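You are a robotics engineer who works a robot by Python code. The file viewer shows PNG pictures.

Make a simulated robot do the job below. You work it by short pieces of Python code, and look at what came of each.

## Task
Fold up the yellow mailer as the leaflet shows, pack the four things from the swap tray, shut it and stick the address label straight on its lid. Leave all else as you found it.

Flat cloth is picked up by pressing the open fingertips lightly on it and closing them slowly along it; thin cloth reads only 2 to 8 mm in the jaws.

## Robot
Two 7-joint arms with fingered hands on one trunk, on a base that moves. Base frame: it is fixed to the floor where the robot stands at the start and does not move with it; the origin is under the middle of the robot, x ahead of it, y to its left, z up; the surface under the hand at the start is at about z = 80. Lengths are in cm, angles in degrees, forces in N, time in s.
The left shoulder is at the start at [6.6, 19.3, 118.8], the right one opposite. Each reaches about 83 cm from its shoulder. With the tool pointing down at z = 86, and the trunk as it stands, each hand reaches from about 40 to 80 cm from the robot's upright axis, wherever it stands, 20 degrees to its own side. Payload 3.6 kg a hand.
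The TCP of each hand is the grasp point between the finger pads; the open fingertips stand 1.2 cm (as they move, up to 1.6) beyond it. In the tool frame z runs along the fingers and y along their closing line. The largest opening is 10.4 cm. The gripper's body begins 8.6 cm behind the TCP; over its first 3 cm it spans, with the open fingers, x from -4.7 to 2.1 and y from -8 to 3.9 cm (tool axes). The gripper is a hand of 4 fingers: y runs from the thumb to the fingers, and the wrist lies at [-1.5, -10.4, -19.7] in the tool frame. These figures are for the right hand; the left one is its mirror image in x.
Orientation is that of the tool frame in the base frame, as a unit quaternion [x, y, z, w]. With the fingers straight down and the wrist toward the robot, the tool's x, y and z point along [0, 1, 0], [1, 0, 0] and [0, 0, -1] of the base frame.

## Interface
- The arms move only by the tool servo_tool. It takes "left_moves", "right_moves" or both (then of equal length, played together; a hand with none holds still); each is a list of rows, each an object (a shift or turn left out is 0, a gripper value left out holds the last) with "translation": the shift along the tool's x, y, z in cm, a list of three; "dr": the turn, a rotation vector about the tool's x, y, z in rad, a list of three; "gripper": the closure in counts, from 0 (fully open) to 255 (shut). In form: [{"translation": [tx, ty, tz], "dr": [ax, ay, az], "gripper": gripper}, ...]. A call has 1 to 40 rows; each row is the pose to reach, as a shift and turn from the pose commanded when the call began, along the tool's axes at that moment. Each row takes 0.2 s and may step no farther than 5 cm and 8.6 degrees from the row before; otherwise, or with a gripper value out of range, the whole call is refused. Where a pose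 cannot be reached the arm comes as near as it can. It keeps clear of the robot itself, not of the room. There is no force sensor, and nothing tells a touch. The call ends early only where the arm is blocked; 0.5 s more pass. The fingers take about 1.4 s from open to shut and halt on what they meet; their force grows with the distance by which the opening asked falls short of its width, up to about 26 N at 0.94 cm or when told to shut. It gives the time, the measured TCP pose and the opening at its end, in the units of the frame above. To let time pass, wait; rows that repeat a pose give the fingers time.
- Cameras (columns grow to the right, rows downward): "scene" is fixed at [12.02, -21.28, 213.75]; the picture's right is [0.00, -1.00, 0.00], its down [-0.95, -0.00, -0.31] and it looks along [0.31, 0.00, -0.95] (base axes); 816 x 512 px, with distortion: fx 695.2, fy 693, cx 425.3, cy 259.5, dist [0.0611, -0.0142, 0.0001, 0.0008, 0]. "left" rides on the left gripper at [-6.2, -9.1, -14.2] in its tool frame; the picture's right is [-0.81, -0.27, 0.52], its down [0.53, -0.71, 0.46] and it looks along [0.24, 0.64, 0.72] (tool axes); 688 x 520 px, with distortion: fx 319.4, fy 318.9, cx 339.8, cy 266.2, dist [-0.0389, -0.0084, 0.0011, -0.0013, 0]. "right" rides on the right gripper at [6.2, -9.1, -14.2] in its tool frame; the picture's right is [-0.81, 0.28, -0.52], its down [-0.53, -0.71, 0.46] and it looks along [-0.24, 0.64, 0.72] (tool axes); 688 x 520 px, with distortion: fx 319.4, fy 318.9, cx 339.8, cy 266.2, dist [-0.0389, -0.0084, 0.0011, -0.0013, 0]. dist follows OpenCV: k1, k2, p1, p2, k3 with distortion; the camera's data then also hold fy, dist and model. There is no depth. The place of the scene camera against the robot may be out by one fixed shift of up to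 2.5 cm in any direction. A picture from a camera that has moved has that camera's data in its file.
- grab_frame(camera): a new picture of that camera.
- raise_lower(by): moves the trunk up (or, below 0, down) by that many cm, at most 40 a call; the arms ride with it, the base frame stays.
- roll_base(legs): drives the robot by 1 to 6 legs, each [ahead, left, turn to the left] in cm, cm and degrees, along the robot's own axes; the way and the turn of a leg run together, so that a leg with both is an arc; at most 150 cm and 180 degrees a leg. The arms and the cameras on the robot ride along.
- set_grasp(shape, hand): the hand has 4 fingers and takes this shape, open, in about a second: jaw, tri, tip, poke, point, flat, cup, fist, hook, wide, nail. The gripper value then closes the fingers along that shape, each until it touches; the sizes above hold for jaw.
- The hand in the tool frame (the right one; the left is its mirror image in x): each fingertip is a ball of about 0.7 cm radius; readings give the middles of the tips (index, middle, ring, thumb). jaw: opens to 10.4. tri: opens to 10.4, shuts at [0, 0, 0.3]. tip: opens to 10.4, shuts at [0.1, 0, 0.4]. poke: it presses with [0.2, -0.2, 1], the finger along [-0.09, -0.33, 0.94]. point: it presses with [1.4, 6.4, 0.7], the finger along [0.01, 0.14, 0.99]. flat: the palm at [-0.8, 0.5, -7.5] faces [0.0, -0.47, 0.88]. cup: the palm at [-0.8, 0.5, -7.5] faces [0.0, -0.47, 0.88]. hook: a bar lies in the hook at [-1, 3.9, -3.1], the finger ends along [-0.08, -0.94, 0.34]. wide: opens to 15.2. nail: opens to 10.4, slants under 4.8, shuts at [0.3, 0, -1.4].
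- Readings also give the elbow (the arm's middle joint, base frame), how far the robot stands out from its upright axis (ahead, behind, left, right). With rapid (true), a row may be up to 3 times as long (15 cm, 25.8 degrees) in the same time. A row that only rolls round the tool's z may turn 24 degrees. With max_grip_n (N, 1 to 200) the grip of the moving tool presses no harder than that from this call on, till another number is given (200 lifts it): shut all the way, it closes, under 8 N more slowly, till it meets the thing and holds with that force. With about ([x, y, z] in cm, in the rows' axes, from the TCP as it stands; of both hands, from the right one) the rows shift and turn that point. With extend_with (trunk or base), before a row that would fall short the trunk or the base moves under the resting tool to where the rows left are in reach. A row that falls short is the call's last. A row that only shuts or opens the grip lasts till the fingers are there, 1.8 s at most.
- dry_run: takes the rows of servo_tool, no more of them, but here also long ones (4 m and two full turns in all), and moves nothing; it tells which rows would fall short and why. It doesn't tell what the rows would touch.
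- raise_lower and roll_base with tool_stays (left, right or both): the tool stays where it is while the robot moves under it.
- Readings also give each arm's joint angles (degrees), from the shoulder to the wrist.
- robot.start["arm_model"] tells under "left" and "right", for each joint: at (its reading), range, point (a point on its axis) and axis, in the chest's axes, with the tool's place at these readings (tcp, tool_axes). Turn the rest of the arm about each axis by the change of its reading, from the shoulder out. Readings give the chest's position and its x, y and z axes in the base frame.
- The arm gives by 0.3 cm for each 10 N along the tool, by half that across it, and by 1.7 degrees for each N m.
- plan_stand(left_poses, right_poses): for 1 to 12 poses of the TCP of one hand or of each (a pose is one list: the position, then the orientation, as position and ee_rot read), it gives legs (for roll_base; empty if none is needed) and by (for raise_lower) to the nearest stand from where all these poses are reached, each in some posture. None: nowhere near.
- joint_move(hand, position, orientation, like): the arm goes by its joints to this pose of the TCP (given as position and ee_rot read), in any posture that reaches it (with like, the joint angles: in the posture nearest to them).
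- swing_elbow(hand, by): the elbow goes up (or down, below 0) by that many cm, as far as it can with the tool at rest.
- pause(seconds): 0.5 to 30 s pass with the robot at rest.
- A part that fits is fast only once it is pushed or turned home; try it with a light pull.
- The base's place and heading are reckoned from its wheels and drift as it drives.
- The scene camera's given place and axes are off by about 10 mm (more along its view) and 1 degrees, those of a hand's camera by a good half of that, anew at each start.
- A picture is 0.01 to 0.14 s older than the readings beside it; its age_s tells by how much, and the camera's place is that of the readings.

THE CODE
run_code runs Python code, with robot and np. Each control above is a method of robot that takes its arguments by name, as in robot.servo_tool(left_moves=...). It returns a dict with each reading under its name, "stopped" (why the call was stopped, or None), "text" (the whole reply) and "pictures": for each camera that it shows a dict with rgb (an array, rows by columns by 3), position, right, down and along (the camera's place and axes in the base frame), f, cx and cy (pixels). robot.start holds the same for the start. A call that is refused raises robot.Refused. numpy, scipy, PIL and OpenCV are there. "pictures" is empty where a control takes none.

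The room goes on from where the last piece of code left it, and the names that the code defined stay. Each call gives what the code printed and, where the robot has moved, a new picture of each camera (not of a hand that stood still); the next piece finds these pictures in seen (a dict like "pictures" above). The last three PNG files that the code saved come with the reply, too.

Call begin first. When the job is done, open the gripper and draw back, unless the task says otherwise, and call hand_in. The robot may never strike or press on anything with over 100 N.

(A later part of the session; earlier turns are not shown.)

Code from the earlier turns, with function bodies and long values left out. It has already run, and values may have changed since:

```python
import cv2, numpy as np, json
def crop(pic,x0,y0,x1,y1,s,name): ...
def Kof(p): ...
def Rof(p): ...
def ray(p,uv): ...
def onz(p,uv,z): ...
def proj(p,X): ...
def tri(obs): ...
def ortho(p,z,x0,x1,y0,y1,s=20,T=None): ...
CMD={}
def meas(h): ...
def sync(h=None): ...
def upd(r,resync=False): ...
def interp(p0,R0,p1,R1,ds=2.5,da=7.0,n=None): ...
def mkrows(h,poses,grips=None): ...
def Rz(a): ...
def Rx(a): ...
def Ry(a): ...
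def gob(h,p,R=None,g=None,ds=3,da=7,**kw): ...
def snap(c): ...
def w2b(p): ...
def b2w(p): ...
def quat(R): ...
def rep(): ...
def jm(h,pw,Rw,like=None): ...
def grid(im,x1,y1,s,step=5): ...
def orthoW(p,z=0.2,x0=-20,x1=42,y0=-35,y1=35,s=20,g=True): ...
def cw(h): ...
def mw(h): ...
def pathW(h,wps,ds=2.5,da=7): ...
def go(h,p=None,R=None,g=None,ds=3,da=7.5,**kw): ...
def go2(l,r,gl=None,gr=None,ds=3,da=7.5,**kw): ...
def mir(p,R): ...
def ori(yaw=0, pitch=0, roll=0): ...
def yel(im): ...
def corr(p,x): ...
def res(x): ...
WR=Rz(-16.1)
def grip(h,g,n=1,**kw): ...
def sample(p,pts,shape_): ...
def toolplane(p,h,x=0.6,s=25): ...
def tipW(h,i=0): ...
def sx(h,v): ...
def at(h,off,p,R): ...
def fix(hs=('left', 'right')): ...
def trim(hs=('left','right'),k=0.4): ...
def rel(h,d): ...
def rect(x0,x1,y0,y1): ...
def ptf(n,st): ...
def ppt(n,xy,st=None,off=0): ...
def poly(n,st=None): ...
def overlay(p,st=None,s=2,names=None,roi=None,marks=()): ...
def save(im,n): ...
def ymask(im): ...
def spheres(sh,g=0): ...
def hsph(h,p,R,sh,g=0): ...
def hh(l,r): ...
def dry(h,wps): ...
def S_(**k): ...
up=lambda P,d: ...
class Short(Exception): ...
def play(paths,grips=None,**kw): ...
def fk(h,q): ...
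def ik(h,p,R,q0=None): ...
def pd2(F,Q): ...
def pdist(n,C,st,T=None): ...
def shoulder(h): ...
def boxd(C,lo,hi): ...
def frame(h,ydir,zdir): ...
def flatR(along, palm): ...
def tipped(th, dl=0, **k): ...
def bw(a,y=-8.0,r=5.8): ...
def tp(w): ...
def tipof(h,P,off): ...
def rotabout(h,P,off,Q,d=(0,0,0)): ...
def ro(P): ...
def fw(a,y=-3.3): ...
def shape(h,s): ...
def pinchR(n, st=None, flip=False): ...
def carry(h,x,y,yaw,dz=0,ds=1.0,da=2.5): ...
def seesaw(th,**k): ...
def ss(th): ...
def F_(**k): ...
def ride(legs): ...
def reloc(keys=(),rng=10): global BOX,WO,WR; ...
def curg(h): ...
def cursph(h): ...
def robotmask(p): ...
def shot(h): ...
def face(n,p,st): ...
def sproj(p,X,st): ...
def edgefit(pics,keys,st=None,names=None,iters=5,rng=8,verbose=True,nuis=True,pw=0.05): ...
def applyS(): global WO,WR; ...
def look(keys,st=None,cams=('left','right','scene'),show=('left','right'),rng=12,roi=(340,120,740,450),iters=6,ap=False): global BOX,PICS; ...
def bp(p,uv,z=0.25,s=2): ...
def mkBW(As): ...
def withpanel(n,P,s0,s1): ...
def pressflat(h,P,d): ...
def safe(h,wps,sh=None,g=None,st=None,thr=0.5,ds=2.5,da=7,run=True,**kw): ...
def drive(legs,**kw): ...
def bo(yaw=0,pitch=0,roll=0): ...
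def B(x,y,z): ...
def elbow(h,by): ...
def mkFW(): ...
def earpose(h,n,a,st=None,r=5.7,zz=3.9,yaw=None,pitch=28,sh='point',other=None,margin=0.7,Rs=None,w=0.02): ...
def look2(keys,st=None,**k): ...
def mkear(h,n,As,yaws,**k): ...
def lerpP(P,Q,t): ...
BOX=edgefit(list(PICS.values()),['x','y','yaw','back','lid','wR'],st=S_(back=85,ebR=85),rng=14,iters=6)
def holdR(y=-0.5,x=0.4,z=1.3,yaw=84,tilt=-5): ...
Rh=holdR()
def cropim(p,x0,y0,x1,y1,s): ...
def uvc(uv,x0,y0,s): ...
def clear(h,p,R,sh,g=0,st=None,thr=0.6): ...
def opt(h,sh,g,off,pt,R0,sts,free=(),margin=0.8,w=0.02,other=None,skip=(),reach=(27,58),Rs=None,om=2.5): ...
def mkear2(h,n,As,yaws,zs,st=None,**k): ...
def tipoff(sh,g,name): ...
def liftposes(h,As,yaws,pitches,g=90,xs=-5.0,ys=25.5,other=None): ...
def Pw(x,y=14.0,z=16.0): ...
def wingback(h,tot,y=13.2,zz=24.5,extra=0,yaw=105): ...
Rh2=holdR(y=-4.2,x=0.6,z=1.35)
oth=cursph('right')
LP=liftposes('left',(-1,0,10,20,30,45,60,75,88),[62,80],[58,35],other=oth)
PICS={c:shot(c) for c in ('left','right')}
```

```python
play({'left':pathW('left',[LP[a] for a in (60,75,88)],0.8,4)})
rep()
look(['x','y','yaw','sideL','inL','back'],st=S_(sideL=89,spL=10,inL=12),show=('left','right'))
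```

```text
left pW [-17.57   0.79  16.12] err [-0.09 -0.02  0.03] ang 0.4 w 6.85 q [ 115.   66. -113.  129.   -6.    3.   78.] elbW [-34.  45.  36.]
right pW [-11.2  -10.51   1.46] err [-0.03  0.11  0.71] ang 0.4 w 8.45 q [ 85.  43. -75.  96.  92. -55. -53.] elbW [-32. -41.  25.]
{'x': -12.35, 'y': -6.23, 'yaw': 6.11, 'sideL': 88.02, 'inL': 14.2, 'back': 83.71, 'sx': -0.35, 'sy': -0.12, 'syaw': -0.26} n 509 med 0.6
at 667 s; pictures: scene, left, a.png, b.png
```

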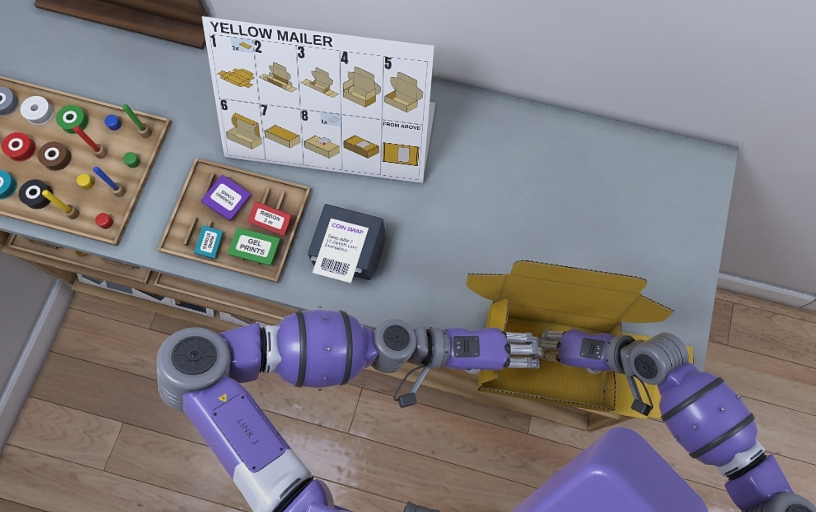

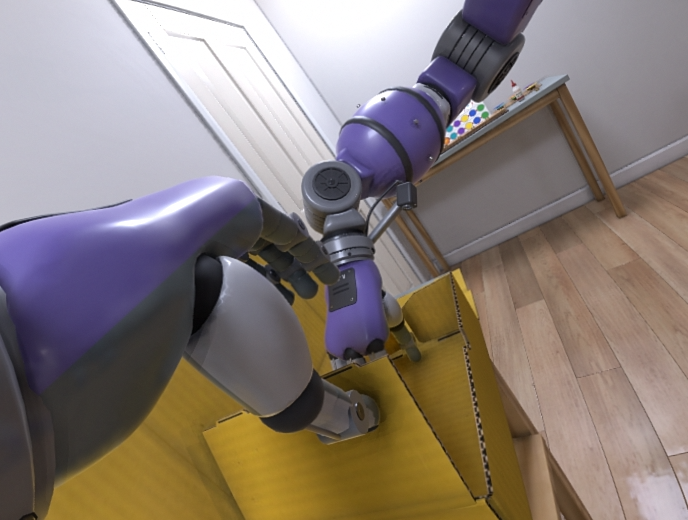

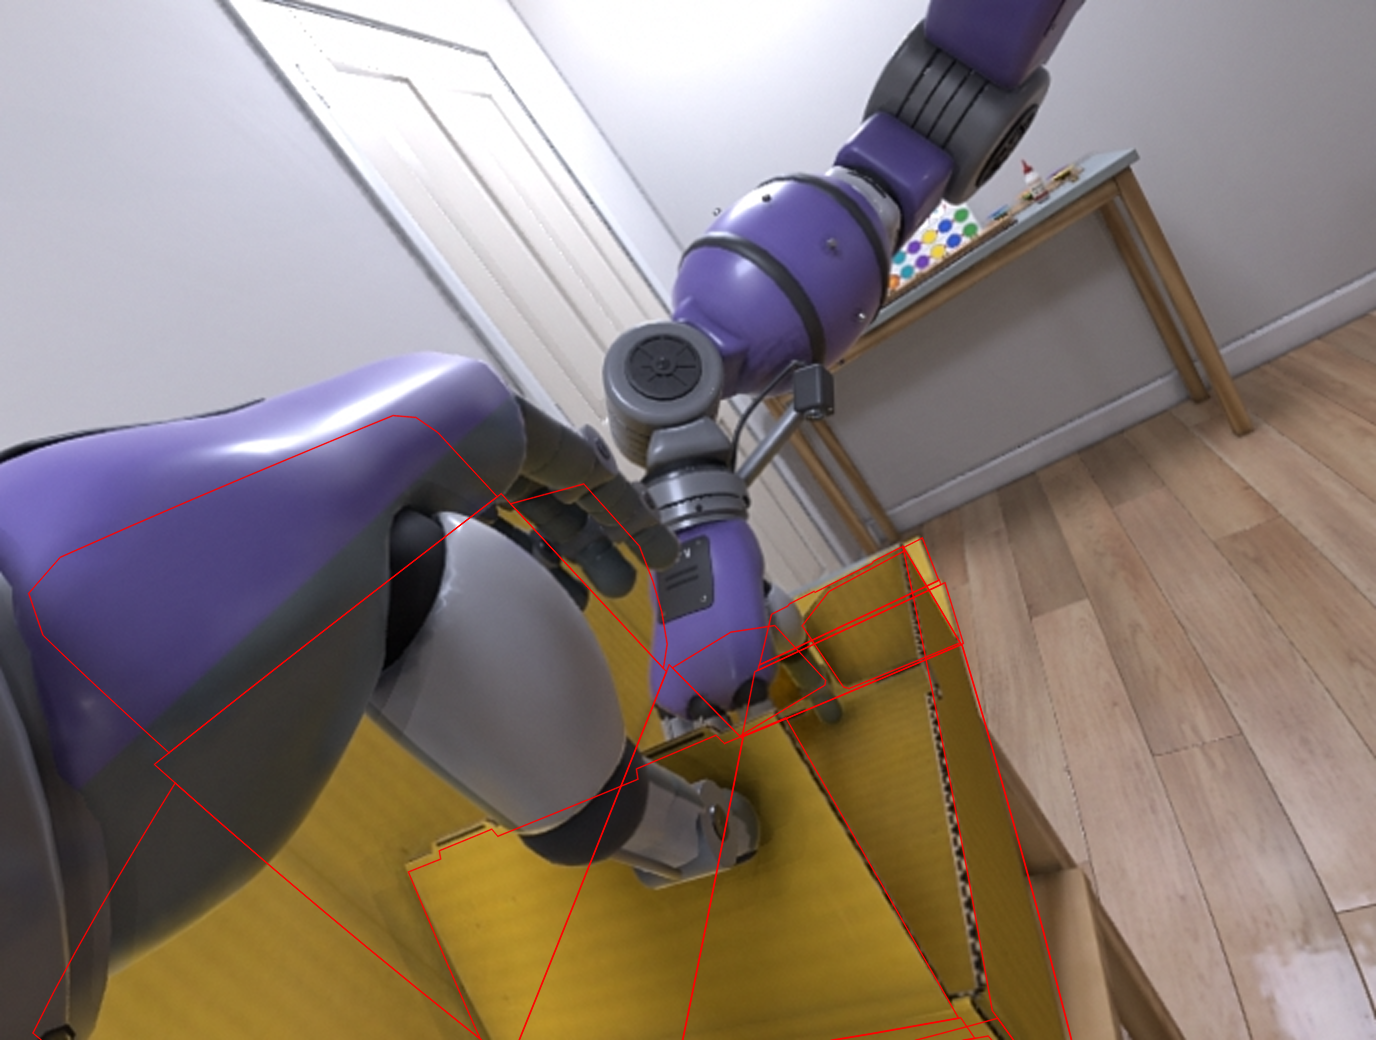

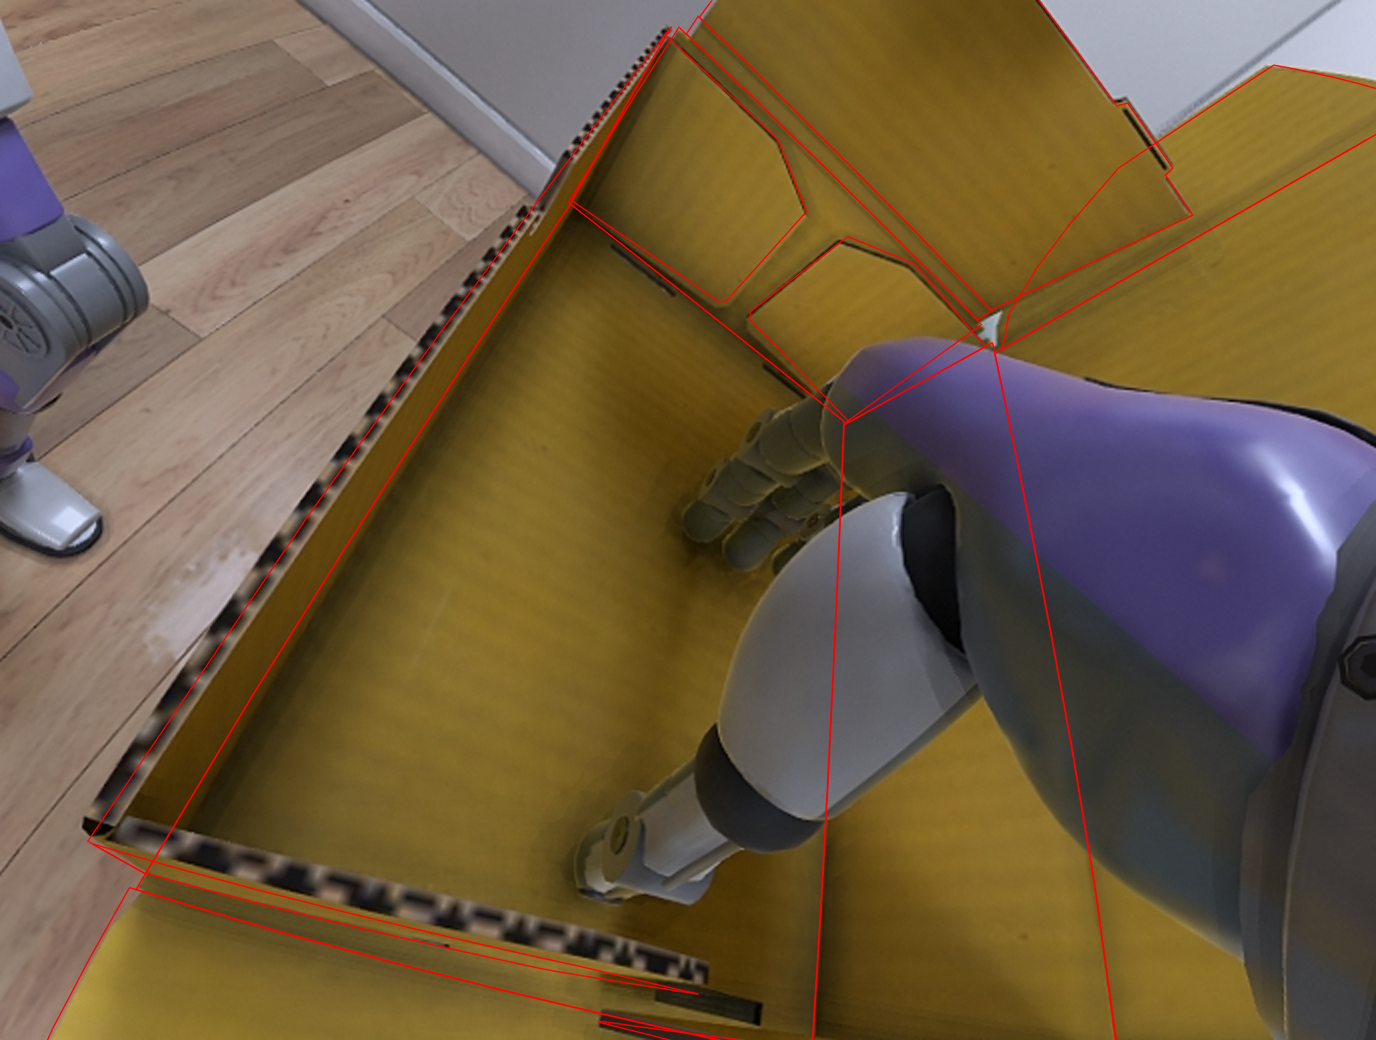

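```python
play({'left':pathW('left',[LP[a] for a in (75,60,45)]+[up(LP[45],[-0.5,5,0])],1.2,4)})
look(['x','y','yaw','sideL','inL','back'],st=S_(sideL=60,spL=1,inL=1),show=('left','right'))
```

```text
{'x': -12.33, 'y': -6.24, 'yaw': 6.03, 'sideL': 55.89, 'inL': -2.11, 'back': 83.82, 'sx': -0.32, 'sy': -0.36, 'syaw': -0.06} n 628 med 0.6
at 671 s; pictures: scene, left, a.png, b.png
```

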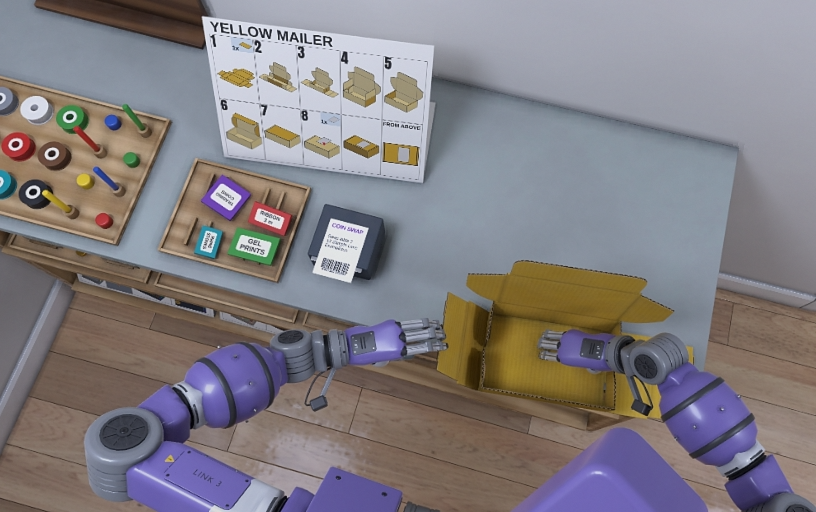

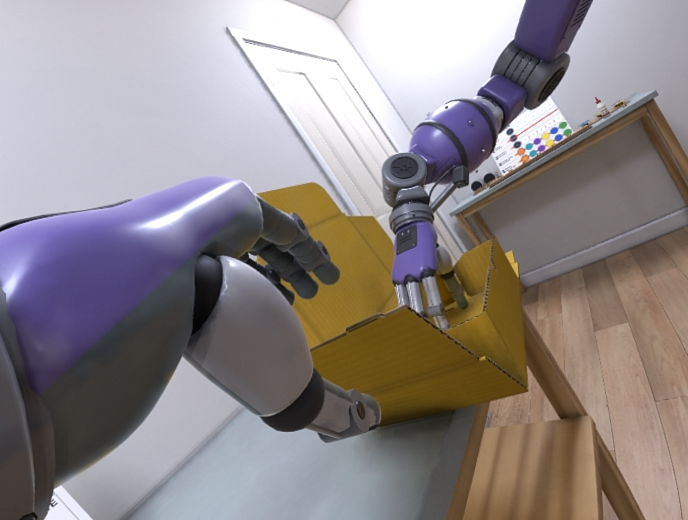

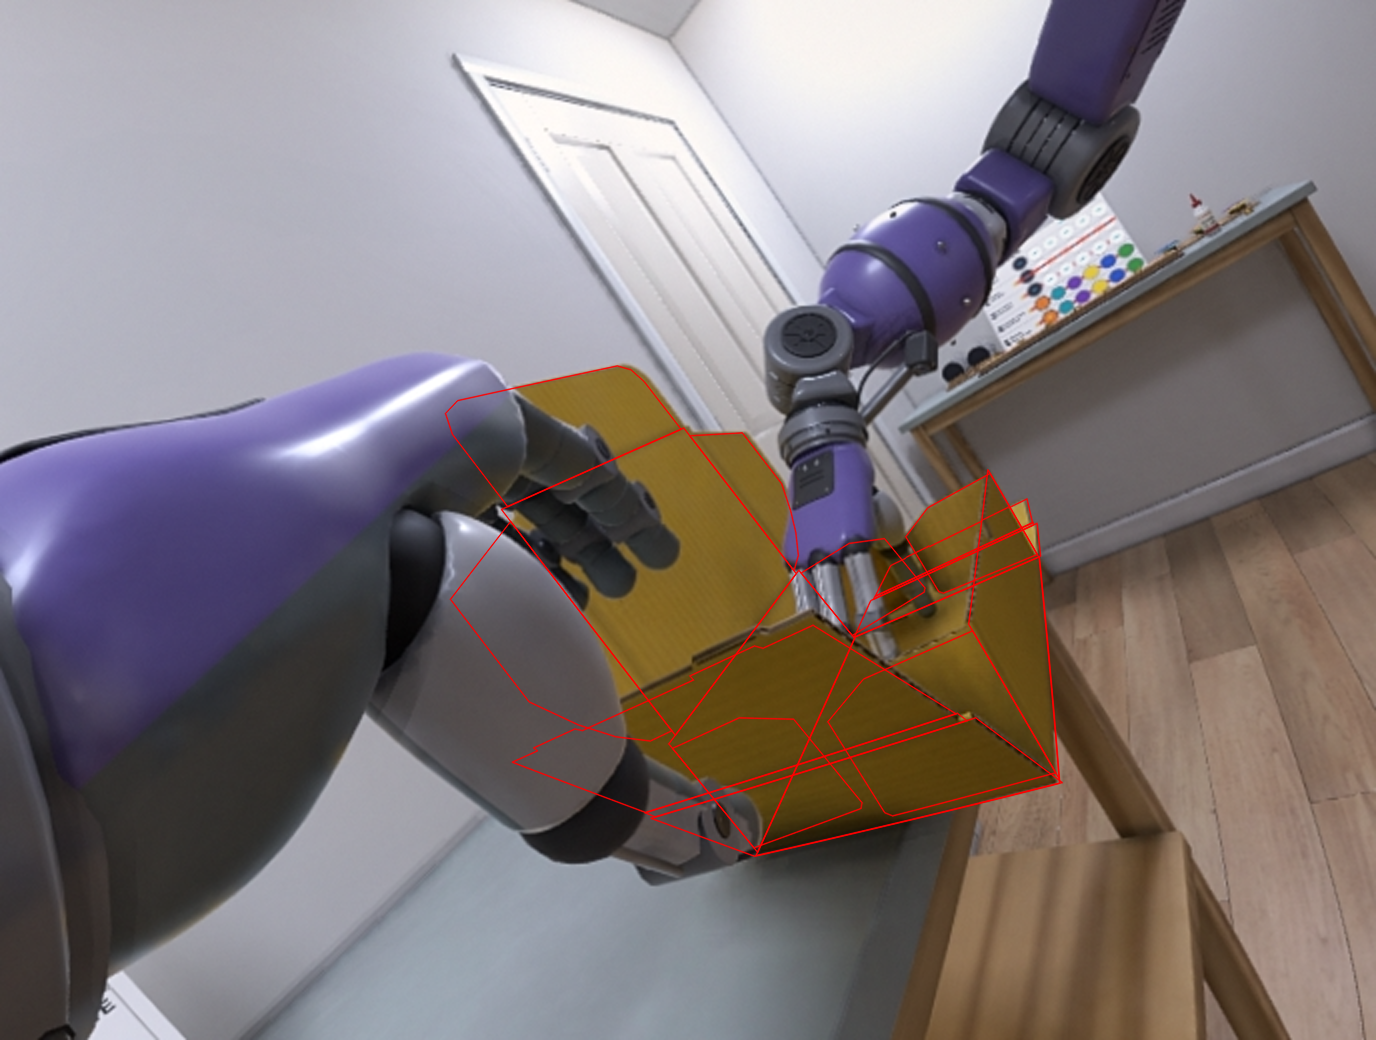

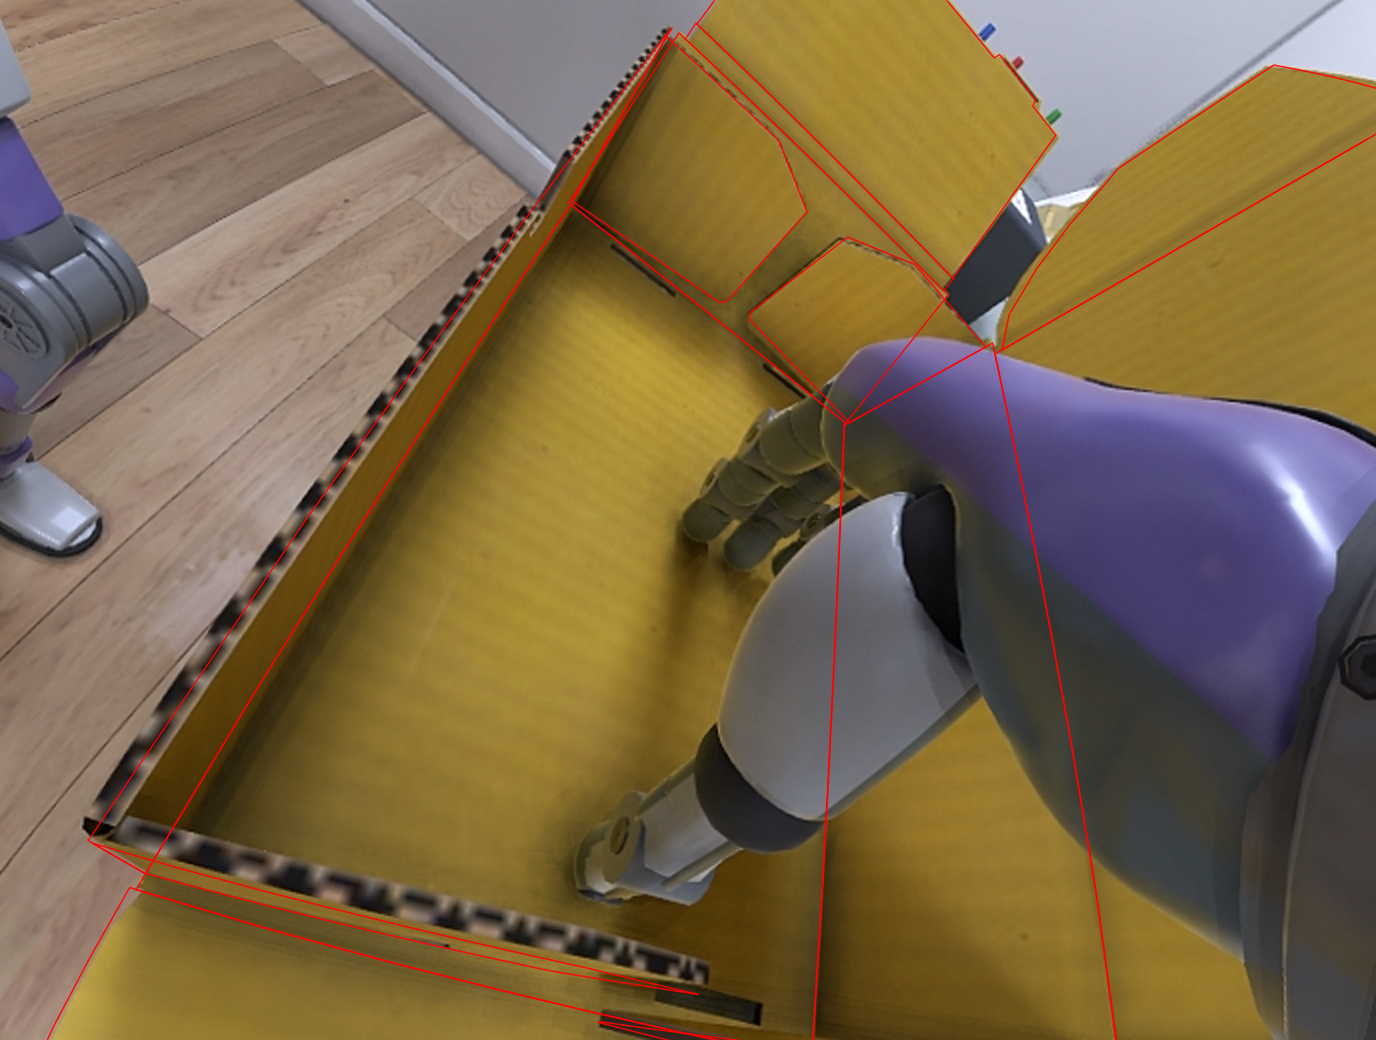

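```python
BOX.update(sideL=57,spL=0,inL=0,y=-6.35)
def w2box(p): return Rz(-BOX['yaw'])@(np.array(p)-[BOX['x'],BOX['y'],0])
def hd(g): return (tipoff('jaw',g,'idxT')[1]-tipoff('jaw',g,'thbT')[1])
def g_of(d): gs=np.arange(0,256);return float(np.interp(-d,[-hd(g) for g in gs[::17]],gs[::17]))
def rollposes(h,x0=-1.0,yT=13.05,G=115,verbose=True):
    S=h[0].upper();sy=1 if S=='L' else -1;E={}
    def fin(a,phi,r):
        s=S_(**{'side'+S:a,'sp'+S:phi/2,'in'+S:phi/2});return s,w2box(ppt('in'+S,(x0,sy*(19.95+r)),s,off=-0.85))
    for key,a,phi,r,pitch,yaw,ex in (('a0',57,0,4.4,62,78,1.5),('a1',57,0,4.4,62,78,0),('a2',66,18,4.5,62,80,0),('a3',78,20,4.6,60,84,0),('a4',89,22,4.8,58,88,0)):
        s,F=fin(a,phi,r);F=F+[0,sy*ex*0.84,-ex*0.54]
        off=tipoff('jaw',G,'idxT')*[0,1,1]
        E[key]=(at(h,off,B(*F),bo(-sy*yaw,pitch)),G,s)
    for phi,zt in ((45,None),(65,None),(90,None),(110,None),(125,4.4),(140,3.9),(152,3.5),(162,3.2),(171,3.0),(180,3.0)):
        r=np.interp(phi,[45,90,140,180],[5.0,5.0,5.0,4.5]);s,F=fin(90,phi,r)
        if zt is None:
            d=hd(G);g=G;dy=yT-sy*F[1]
            T=np.array([x0,sy*yT,F[2]-np.sqrt(max(d*d-dy*dy,0))])
        else:
            T=np.array([x0,sy*yT,zt]);g=g_of(np.linalg.norm(F-T))
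        v=F-T;pitch=np.degrees(np.arctan2(v[2],abs(v[1])))
        if phi>=152: pitch=np.clip(pitch,-4,4)
        E[phi]=(at(h,tipoff('jaw',g,'thbT'),B(*T),bo(-sy*90,pitch)),g,s)
        if verbose: print(phi,'F',F,'T',T,'pitch',round(pitch),'g',round(g))
    if verbose:
        o=cursph('right' if S=='L' else 'left')
        for k,(P,g,s) in E.items():
            n1,C1,r1=hsph(h,*P,'jaw',g);dd=(np.linalg.norm(C1[:,None]-o[1][None],axis=2)-r1[:,None]-o[2][None]).min()
            print(k,P[0],ik(h,*P)[:2],clear(h,*P,'jaw',g,s,thr=0.4),'hands',round(dd,1))
    return E
RP=rollposes('left')
```

```text
45 F [-1.    8.87 12.14] T [-1.   13.05  6.48] pitch 54 g 115
65 F [-1.    7.53 10.83] T [-1.   13.05  6.47] pitch 38 g 115
90 F [-1.    6.59  8.71] T [-1.   13.05  5.92] pitch 23 g 115
110 F [-1.    6.53  6.86] T [-1.   13.05  4.22] pitch 22 g 115
125 F [-1.    6.89  5.53] T [-1.   13.05  4.4 ] pitch 10 g 134
140 F [-1.    7.57  4.34] T [-1.   13.05  3.9 ] pitch 5 g 152
152 F [-1.    8.39  3.67] T [-1.   13.05  3.5 ] pitch 2 g 171
162 F [-1.    9.14  3.27] T [-1.   13.05  3.2 ] pitch 1 g 189
171 F [-1.    9.84  3.03] T [-1.   13.05  3.  ] pitch 1 g 205
180 F [-1.   10.55  2.9 ] T [-1.   13.05  3.  ] pitch -2 g 222
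a0 [-16.11  16.03   6.26] (array([ 61.,  69., -79.,  89.,  19.,  63.,  34.]), 0.0) [] hands 18.9
a1 [-15.98  14.78   7.07] (array([ 61.,  69., -78.,  92.,  20.,  61.,  34.]), 0.0) ['inL:idx -0.4'] hands 17.8
a2 [-15.6   11.83   8.86] (array([ 64.,  68., -78.,  96.,  18.,  56.,  36.]), 0.0) ['inL:idxT -0.1'] hands 15.5
a3 [-15.2    9.28   9.7 ] (array([ 69.,  65., -80.,  97.,  14.,  52.,  42.]), 0.0) ['inL:idxT -0.0'] hands 13.2
a4 [-14.8    6.77  10.04] (array([ 74.,  62., -83.,  97.,   9.,  50.,  47.]), 0.0) ['inL:idxT 0.0'] hands 10.8
45 [-14.5   4.7   9.5] (array([ 79.,  60., -86.,  97.,   5.,  46.,  52.]), 0.0) ['efL:thbT 0.1', 'sideL:thbT 0.2', 'inL:idxT -0.0'] hands 8.3
65 [-14.43   3.97   8.9 ] (array([  96.,   61., -100.,  105.,   -7.,   31.,   67.]), 0.0) ['efL:thbT 0.0', 'sideL:thbT 0.2', 'inL:idxT -0.0'] hands 6.7
90 [-14.37   3.43   7.61] (array([ 120.,   54., -125.,  109.,  -12.,   20.,   80.]), 0.01) ['efL:thbT -0.1', 'sideL:thbT 0.2', 'inL:idxT -0.0'] hands 5.2
110 [-14.37   3.4    5.84] (array([ 119.,   52., -127.,  108.,   -8.,   19.,   76.]), 0.0) ['efL:thbT -0.0', 'sideL:thbT 0.2', 'inL:midT -0.0'] hands 4.6
125 [-14.38   3.51   5.29] (array([ 135.,   39., -144.,  110.,    2.,   12.,   76.]), 0.0) ['efL:thbT -0.0', 'sideL:thbT 0.2', 'inL:idxT 0.0'] hands 4.1
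140 [-14.41   3.81   4.43] (array([ 136.,   36., -144.,  110.,  -23.,   11.,  103.]), 0.01) ['efL:thbT -0.0', 'sideL:thbT 0.2', 'inL:ringT -0.0'] hands 4.4
152 [-14.45   4.2    3.88] (array([ 91.,  50., -84., 110.,  88., -47., -30.]), 0.0) ['efL:thbT -0.0', 'sideL:thbT 0.2', 'inL:ringT 0.0'] hands 4.9
162 [-14.49   4.56   3.51] (array([ 135.,   35., -144.,  109.,  -39.,   12.,  119.]), 0.01) ['efL:thbT -0.0', 'sideL:thbT 0.2', 'inL:midT 0.0'] hands 5.4
171 [-14.52   4.9    3.28] (array([ 135.,   35., -144.,  109.,  -41.,   12.,  121.]), 0.01) ['efL:thbT -0.0', 'sideL:thbT 0.2', 'inL:ringT 0.0'] hands 6.0
180 [-14.56   5.23   3.2 ] (array([ 93.,  50., -86., 110.,  85., -49., -27.]), 0.0) ['efL:thbT -0.0', 'sideL:thbT 0.2', 'inL:midT 0.0'] hands 6.4
at 671 s; pictures: none, as the robot has not moved
```

```python
P0=RP['a0'][0]
p,R=cw('left')
safe('left',[(p+[0,5,0],R),up(P0,[-1,3,1]),P0],g=115)
print(dry('left',[RP[k][0] for k in RP]))
play({'left':pathW('left',[RP[k][0] for k in ('a1','a2','a3','a4',45,65)],0.8,4)})
rep()
look(['x','y','yaw','sideL','inL','back'],st=S_(sideL=89,spL=32,inL=32),show=('left','right'))
```

```text
['every row is in reach']
left pW [-14.29   3.88   9.15] err [ 0.14 -0.09  0.25] ang 0.4 w 5.69 q [ 94.  61. -97. 105.  -9.  31.  69.] elbW [-33.  43.  30.]
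right pW [-11.2  -10.51   1.45] err [-0.03  0.11  0.7 ] ang 0.3 w 8.44 q [ 85.  43. -75.  96.  92. -55. -53.] elbW [-32. -41.  25.]
{'x': -12.28, 'y': -6.69, 'yaw': 5.8, 'sideL': 89.0, 'inL': 34.35, 'back': 83.95, 'sx': -0.4, 'sy': 0.4, 'syaw': 0.04} n 490 med 0.75
at 677 s; pictures: scene, left, a.png, b.png
```

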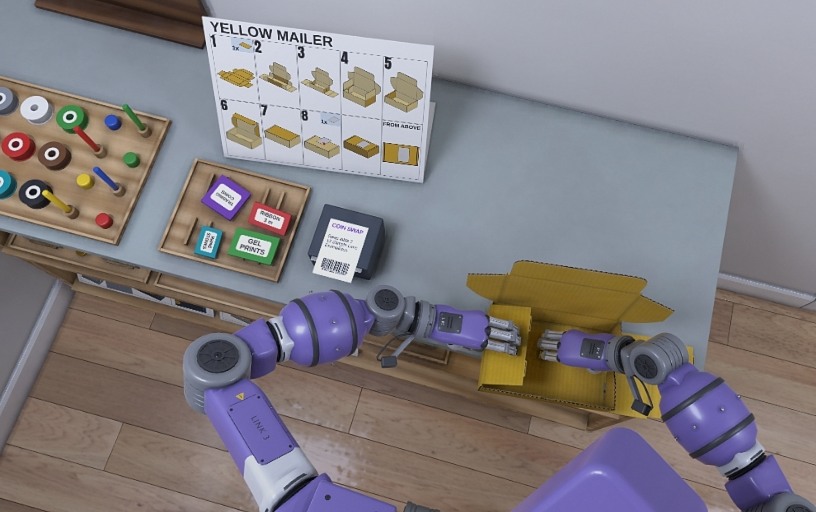

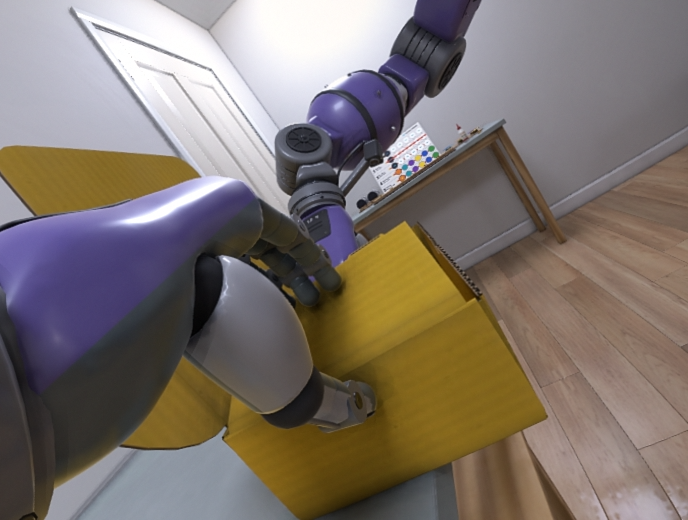

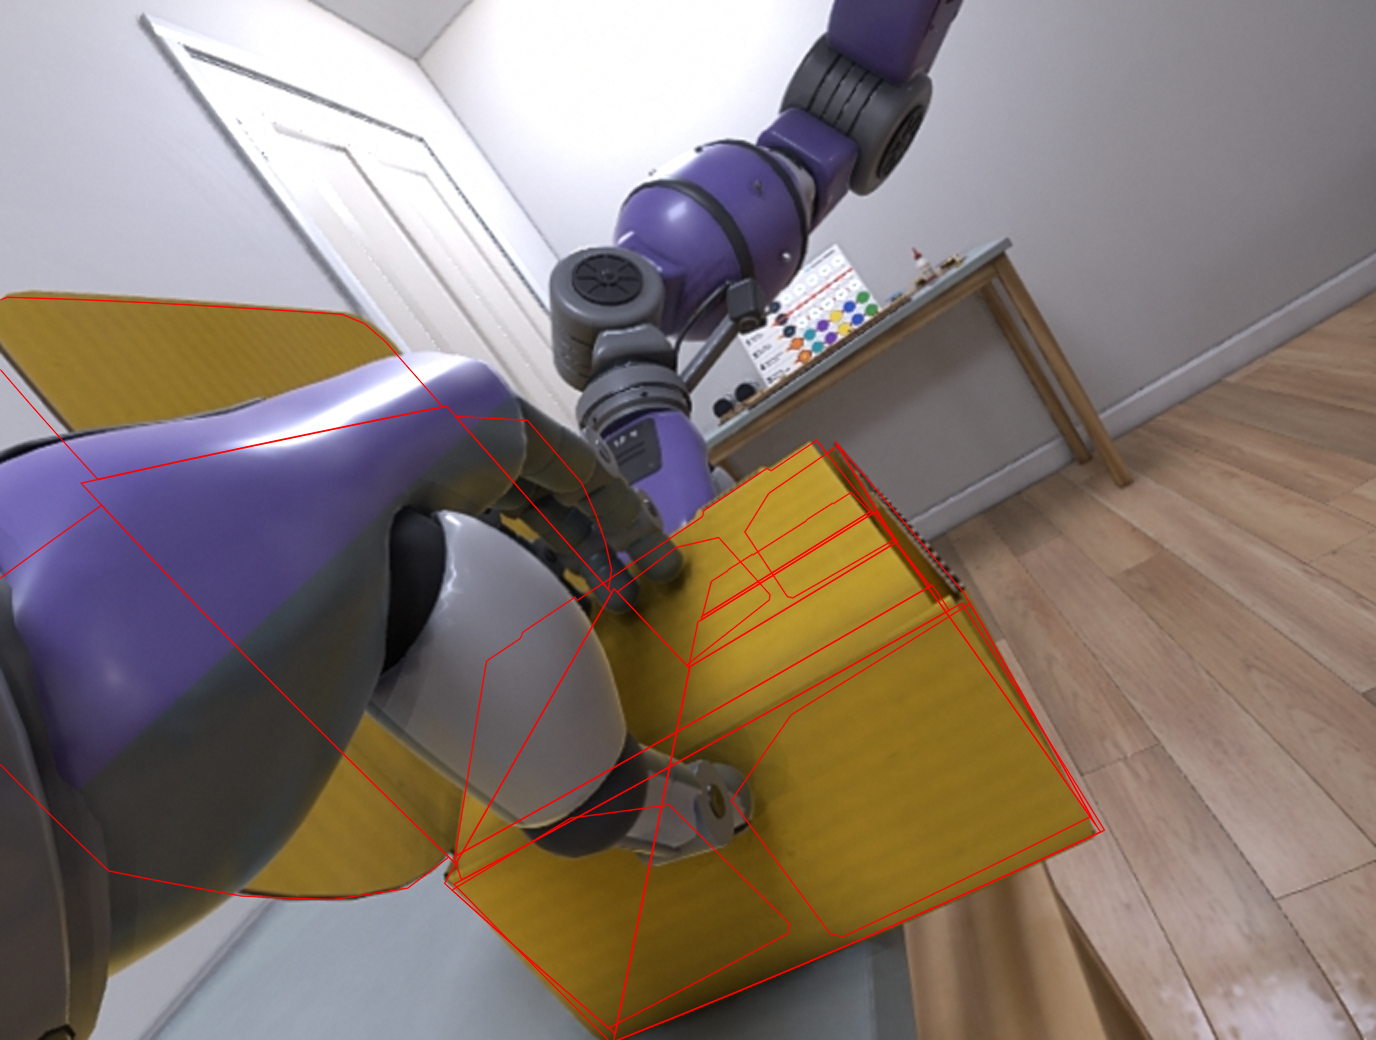

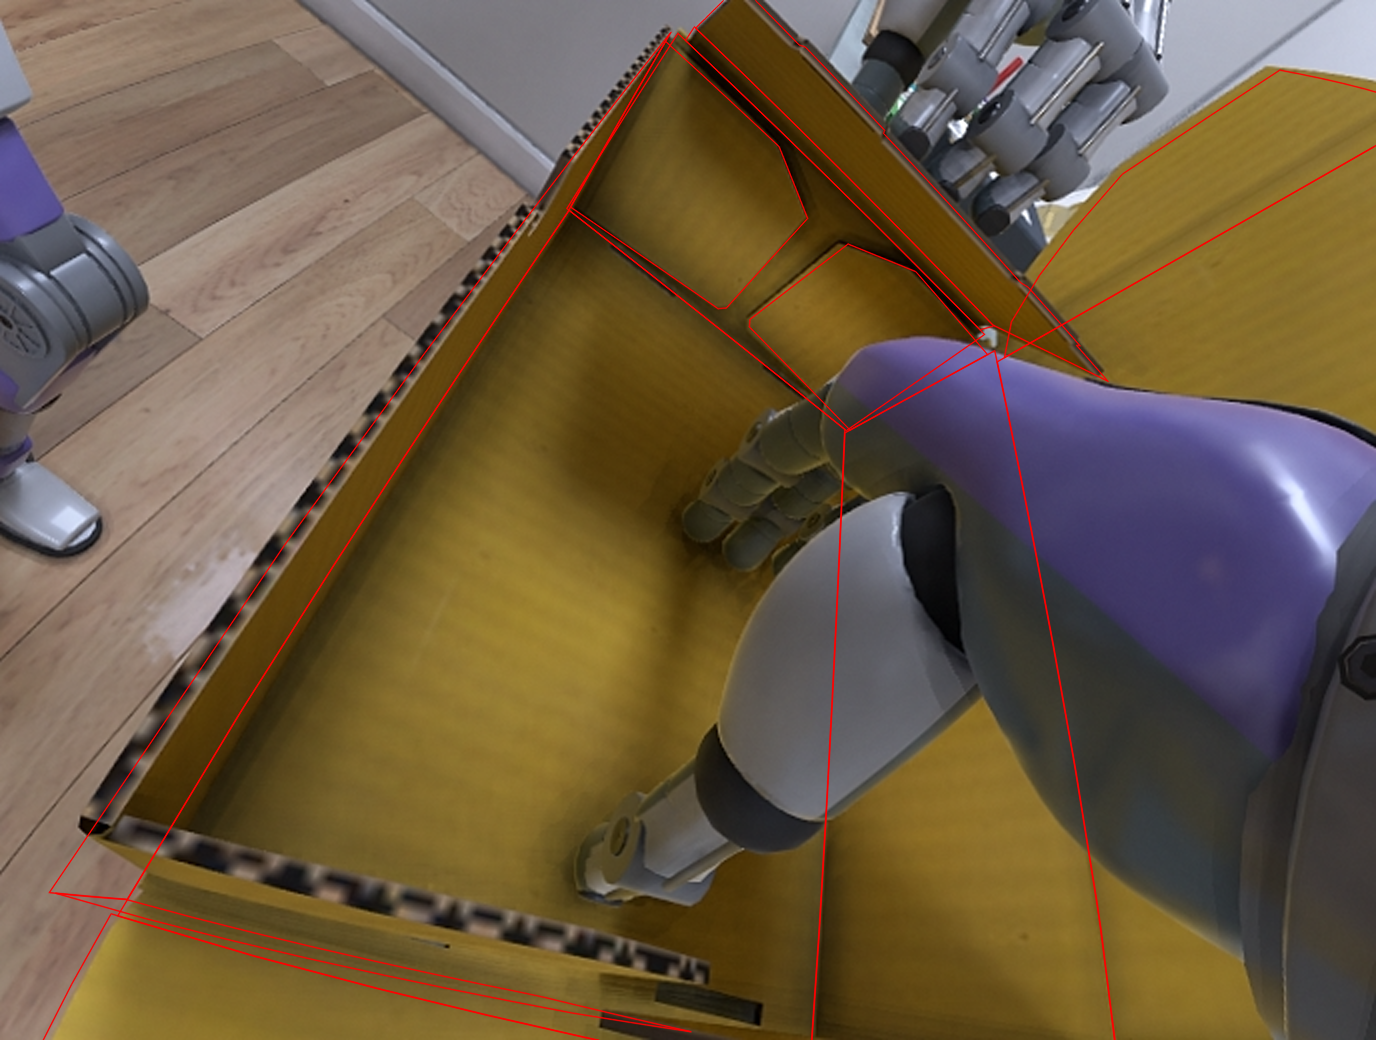

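```python
BOX.update(x=-12.33,y=-6.35,yaw=6.03)
def playkeys(h,E,keys,ds=0.6,da=4,**kw):
    pth=[];gs=[];p0,R0=CMD[h]
    for k in keys:
        (p,R),g,_=E[k];p=w2b(p);R=WR@R
        seg=interp(p0,R0,p,R,ds,da);pth+=seg;gs+=[None]*(len(seg)-1)+[g];p0,R0=p,R
    return play({h:pth},{h:gs},**kw)
playkeys('left',RP,(90,110,125))
rep()
PICS={c:shot(c) for c in ('left','right')}
s=S_(sideL=90,spL=62,inL=63)
save(overlay(PICS['left'],s),'a');save(overlay(PICS['right'],s),'b')
```

```text
left pW [-14.46   3.55   5.42] err [-0.09  0.04  0.13] ang 0.5 w 4.9 q [ 131.   43. -137.  110.  -26.   13.  101.] elbW [-26.  37.  41.]
right pW [-11.2  -10.51   1.45] err [-0.03  0.11  0.7 ] ang 0.3 w 8.48 q [ 85.  43. -75.  96.  92. -55. -53.] elbW [-32. -41.  25.]
at 680 s; pictures: scene, left, a.png, b.png
```

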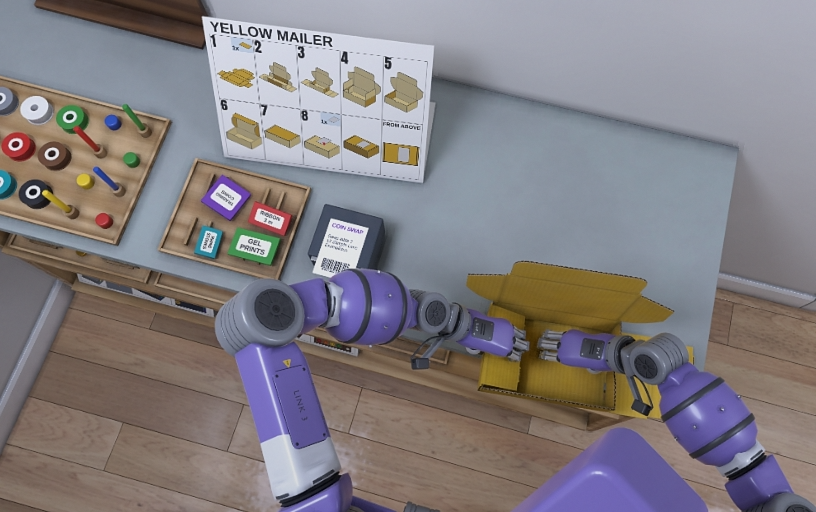

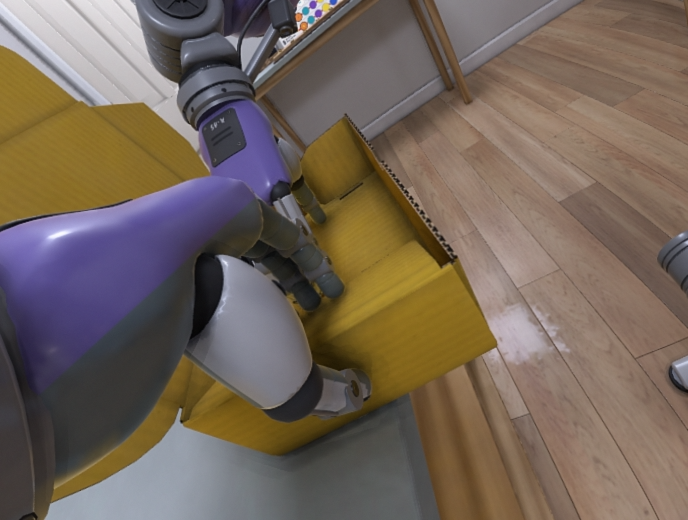

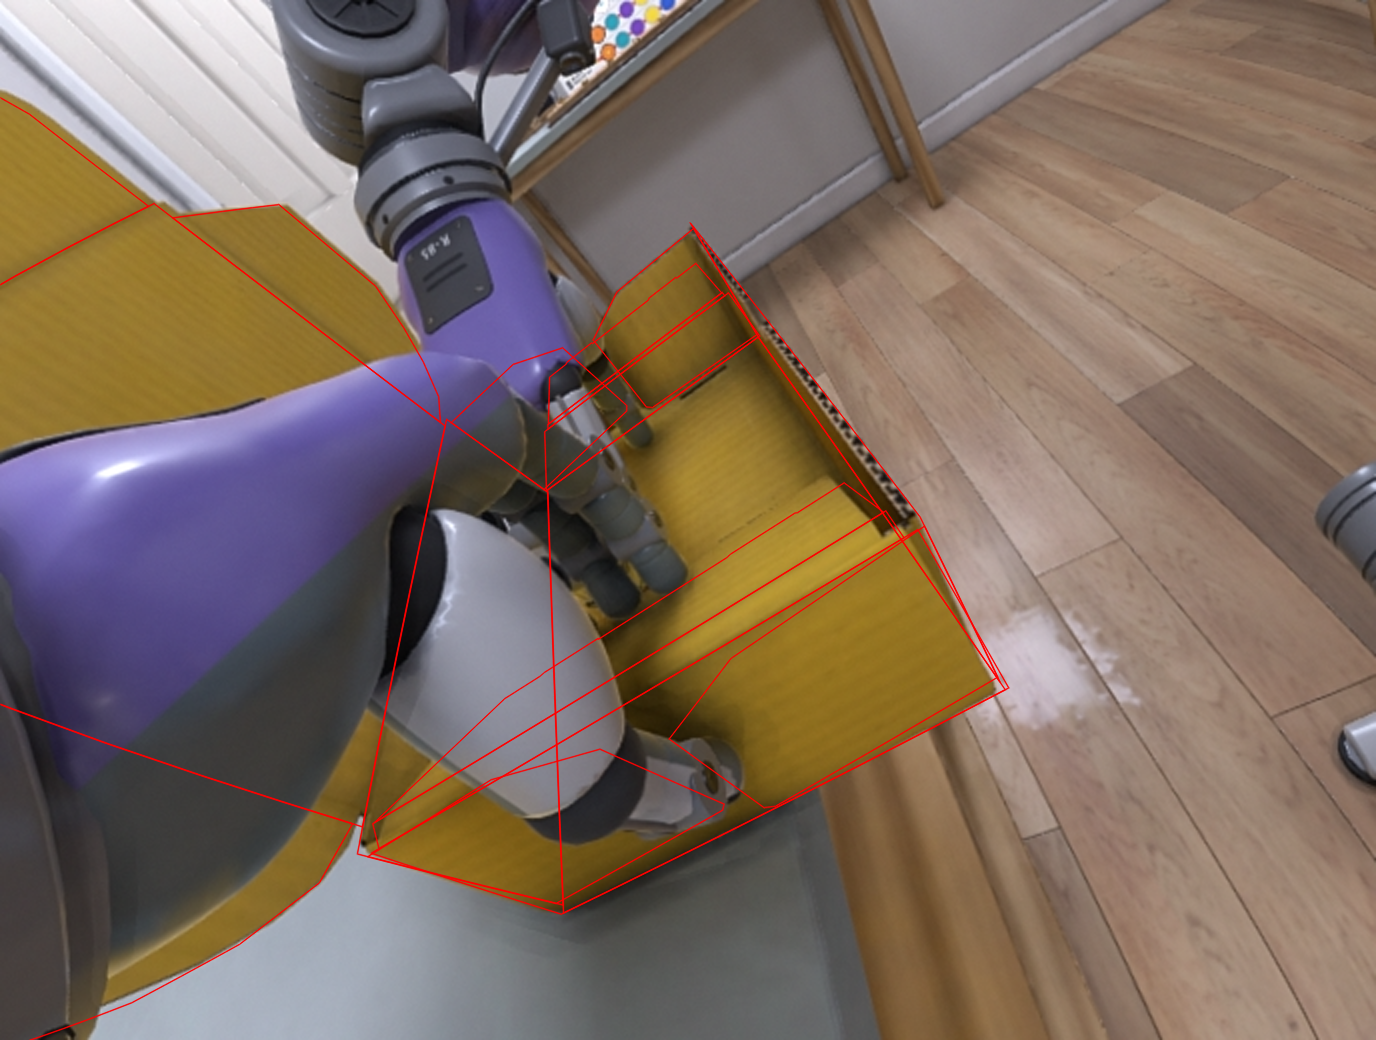

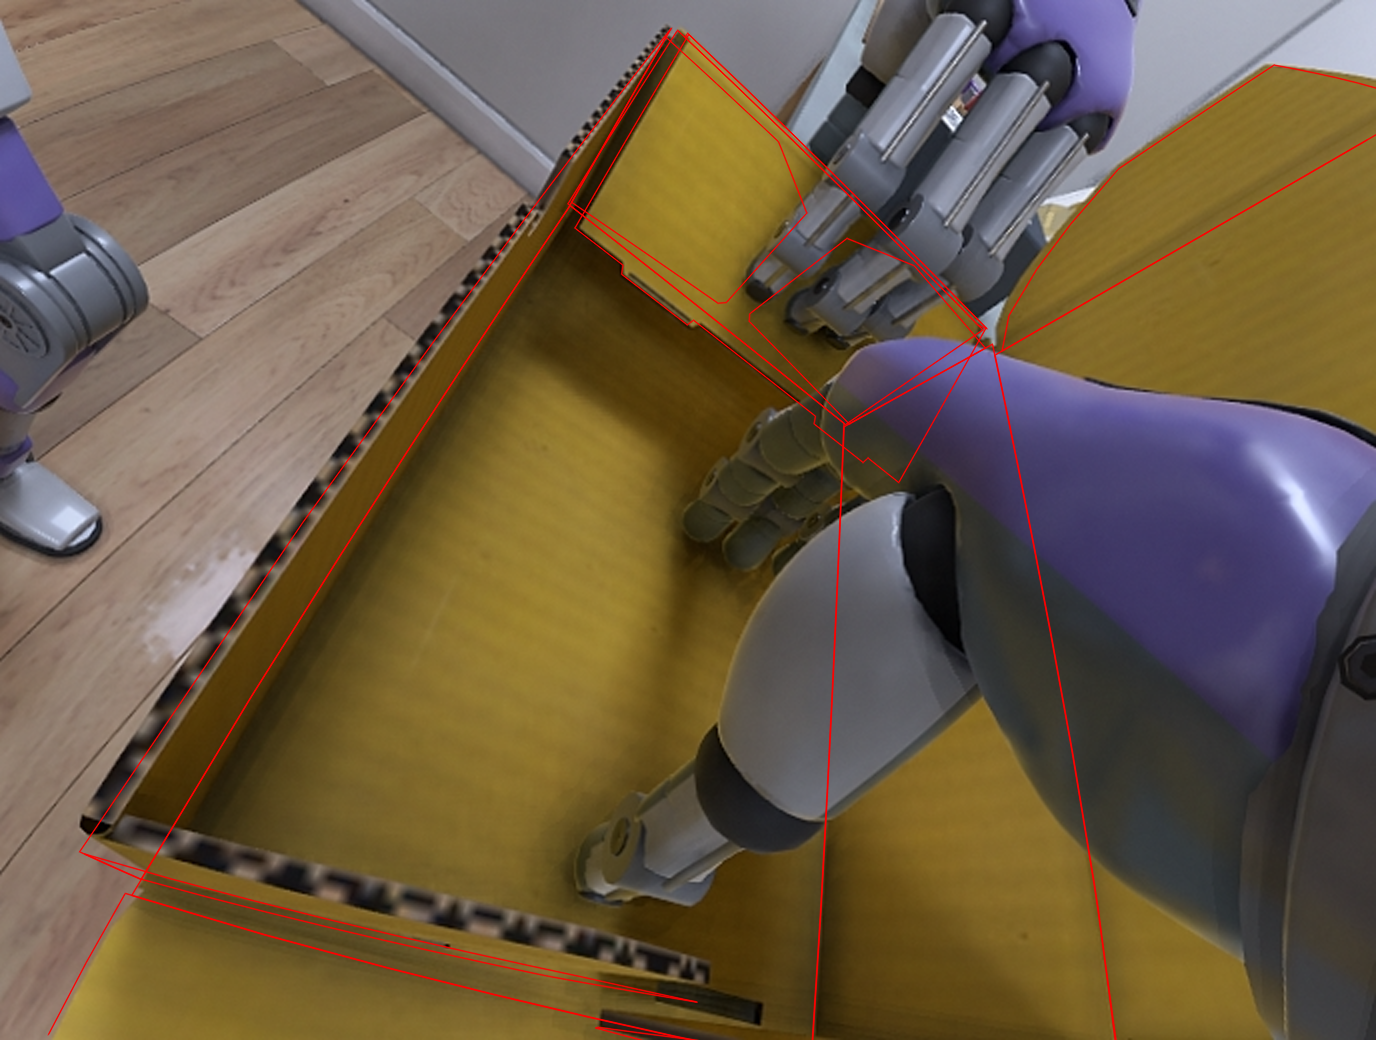

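```python
playkeys('left',RP,(140,152,162),ds=0.35)
rep()
PICS={c:shot(c) for c in ('left','right')}
s=S_(sideL=90,spL=81,inL=81)
save(overlay(PICS['left'],s),'a');save(cropim(PICS['right'],250,0,520,240,5),'b')
```

```text
left pW [-14.54   4.54   3.69] err [-0.05 -0.02  0.18] ang 0.2 w 3.3 q [ 137.   33. -147.  109.  -25.   10.  107.] elbW [-23.  32.  44.]
right pW [-11.2  -10.51   1.45] err [-0.03  0.11  0.7 ] ang 0.3 w 8.48 q [ 85.  43. -75.  96.  92. -55. -53.] elbW [-32. -41.  25.]
at 682 s; pictures: scene, left, a.png, b.png
```

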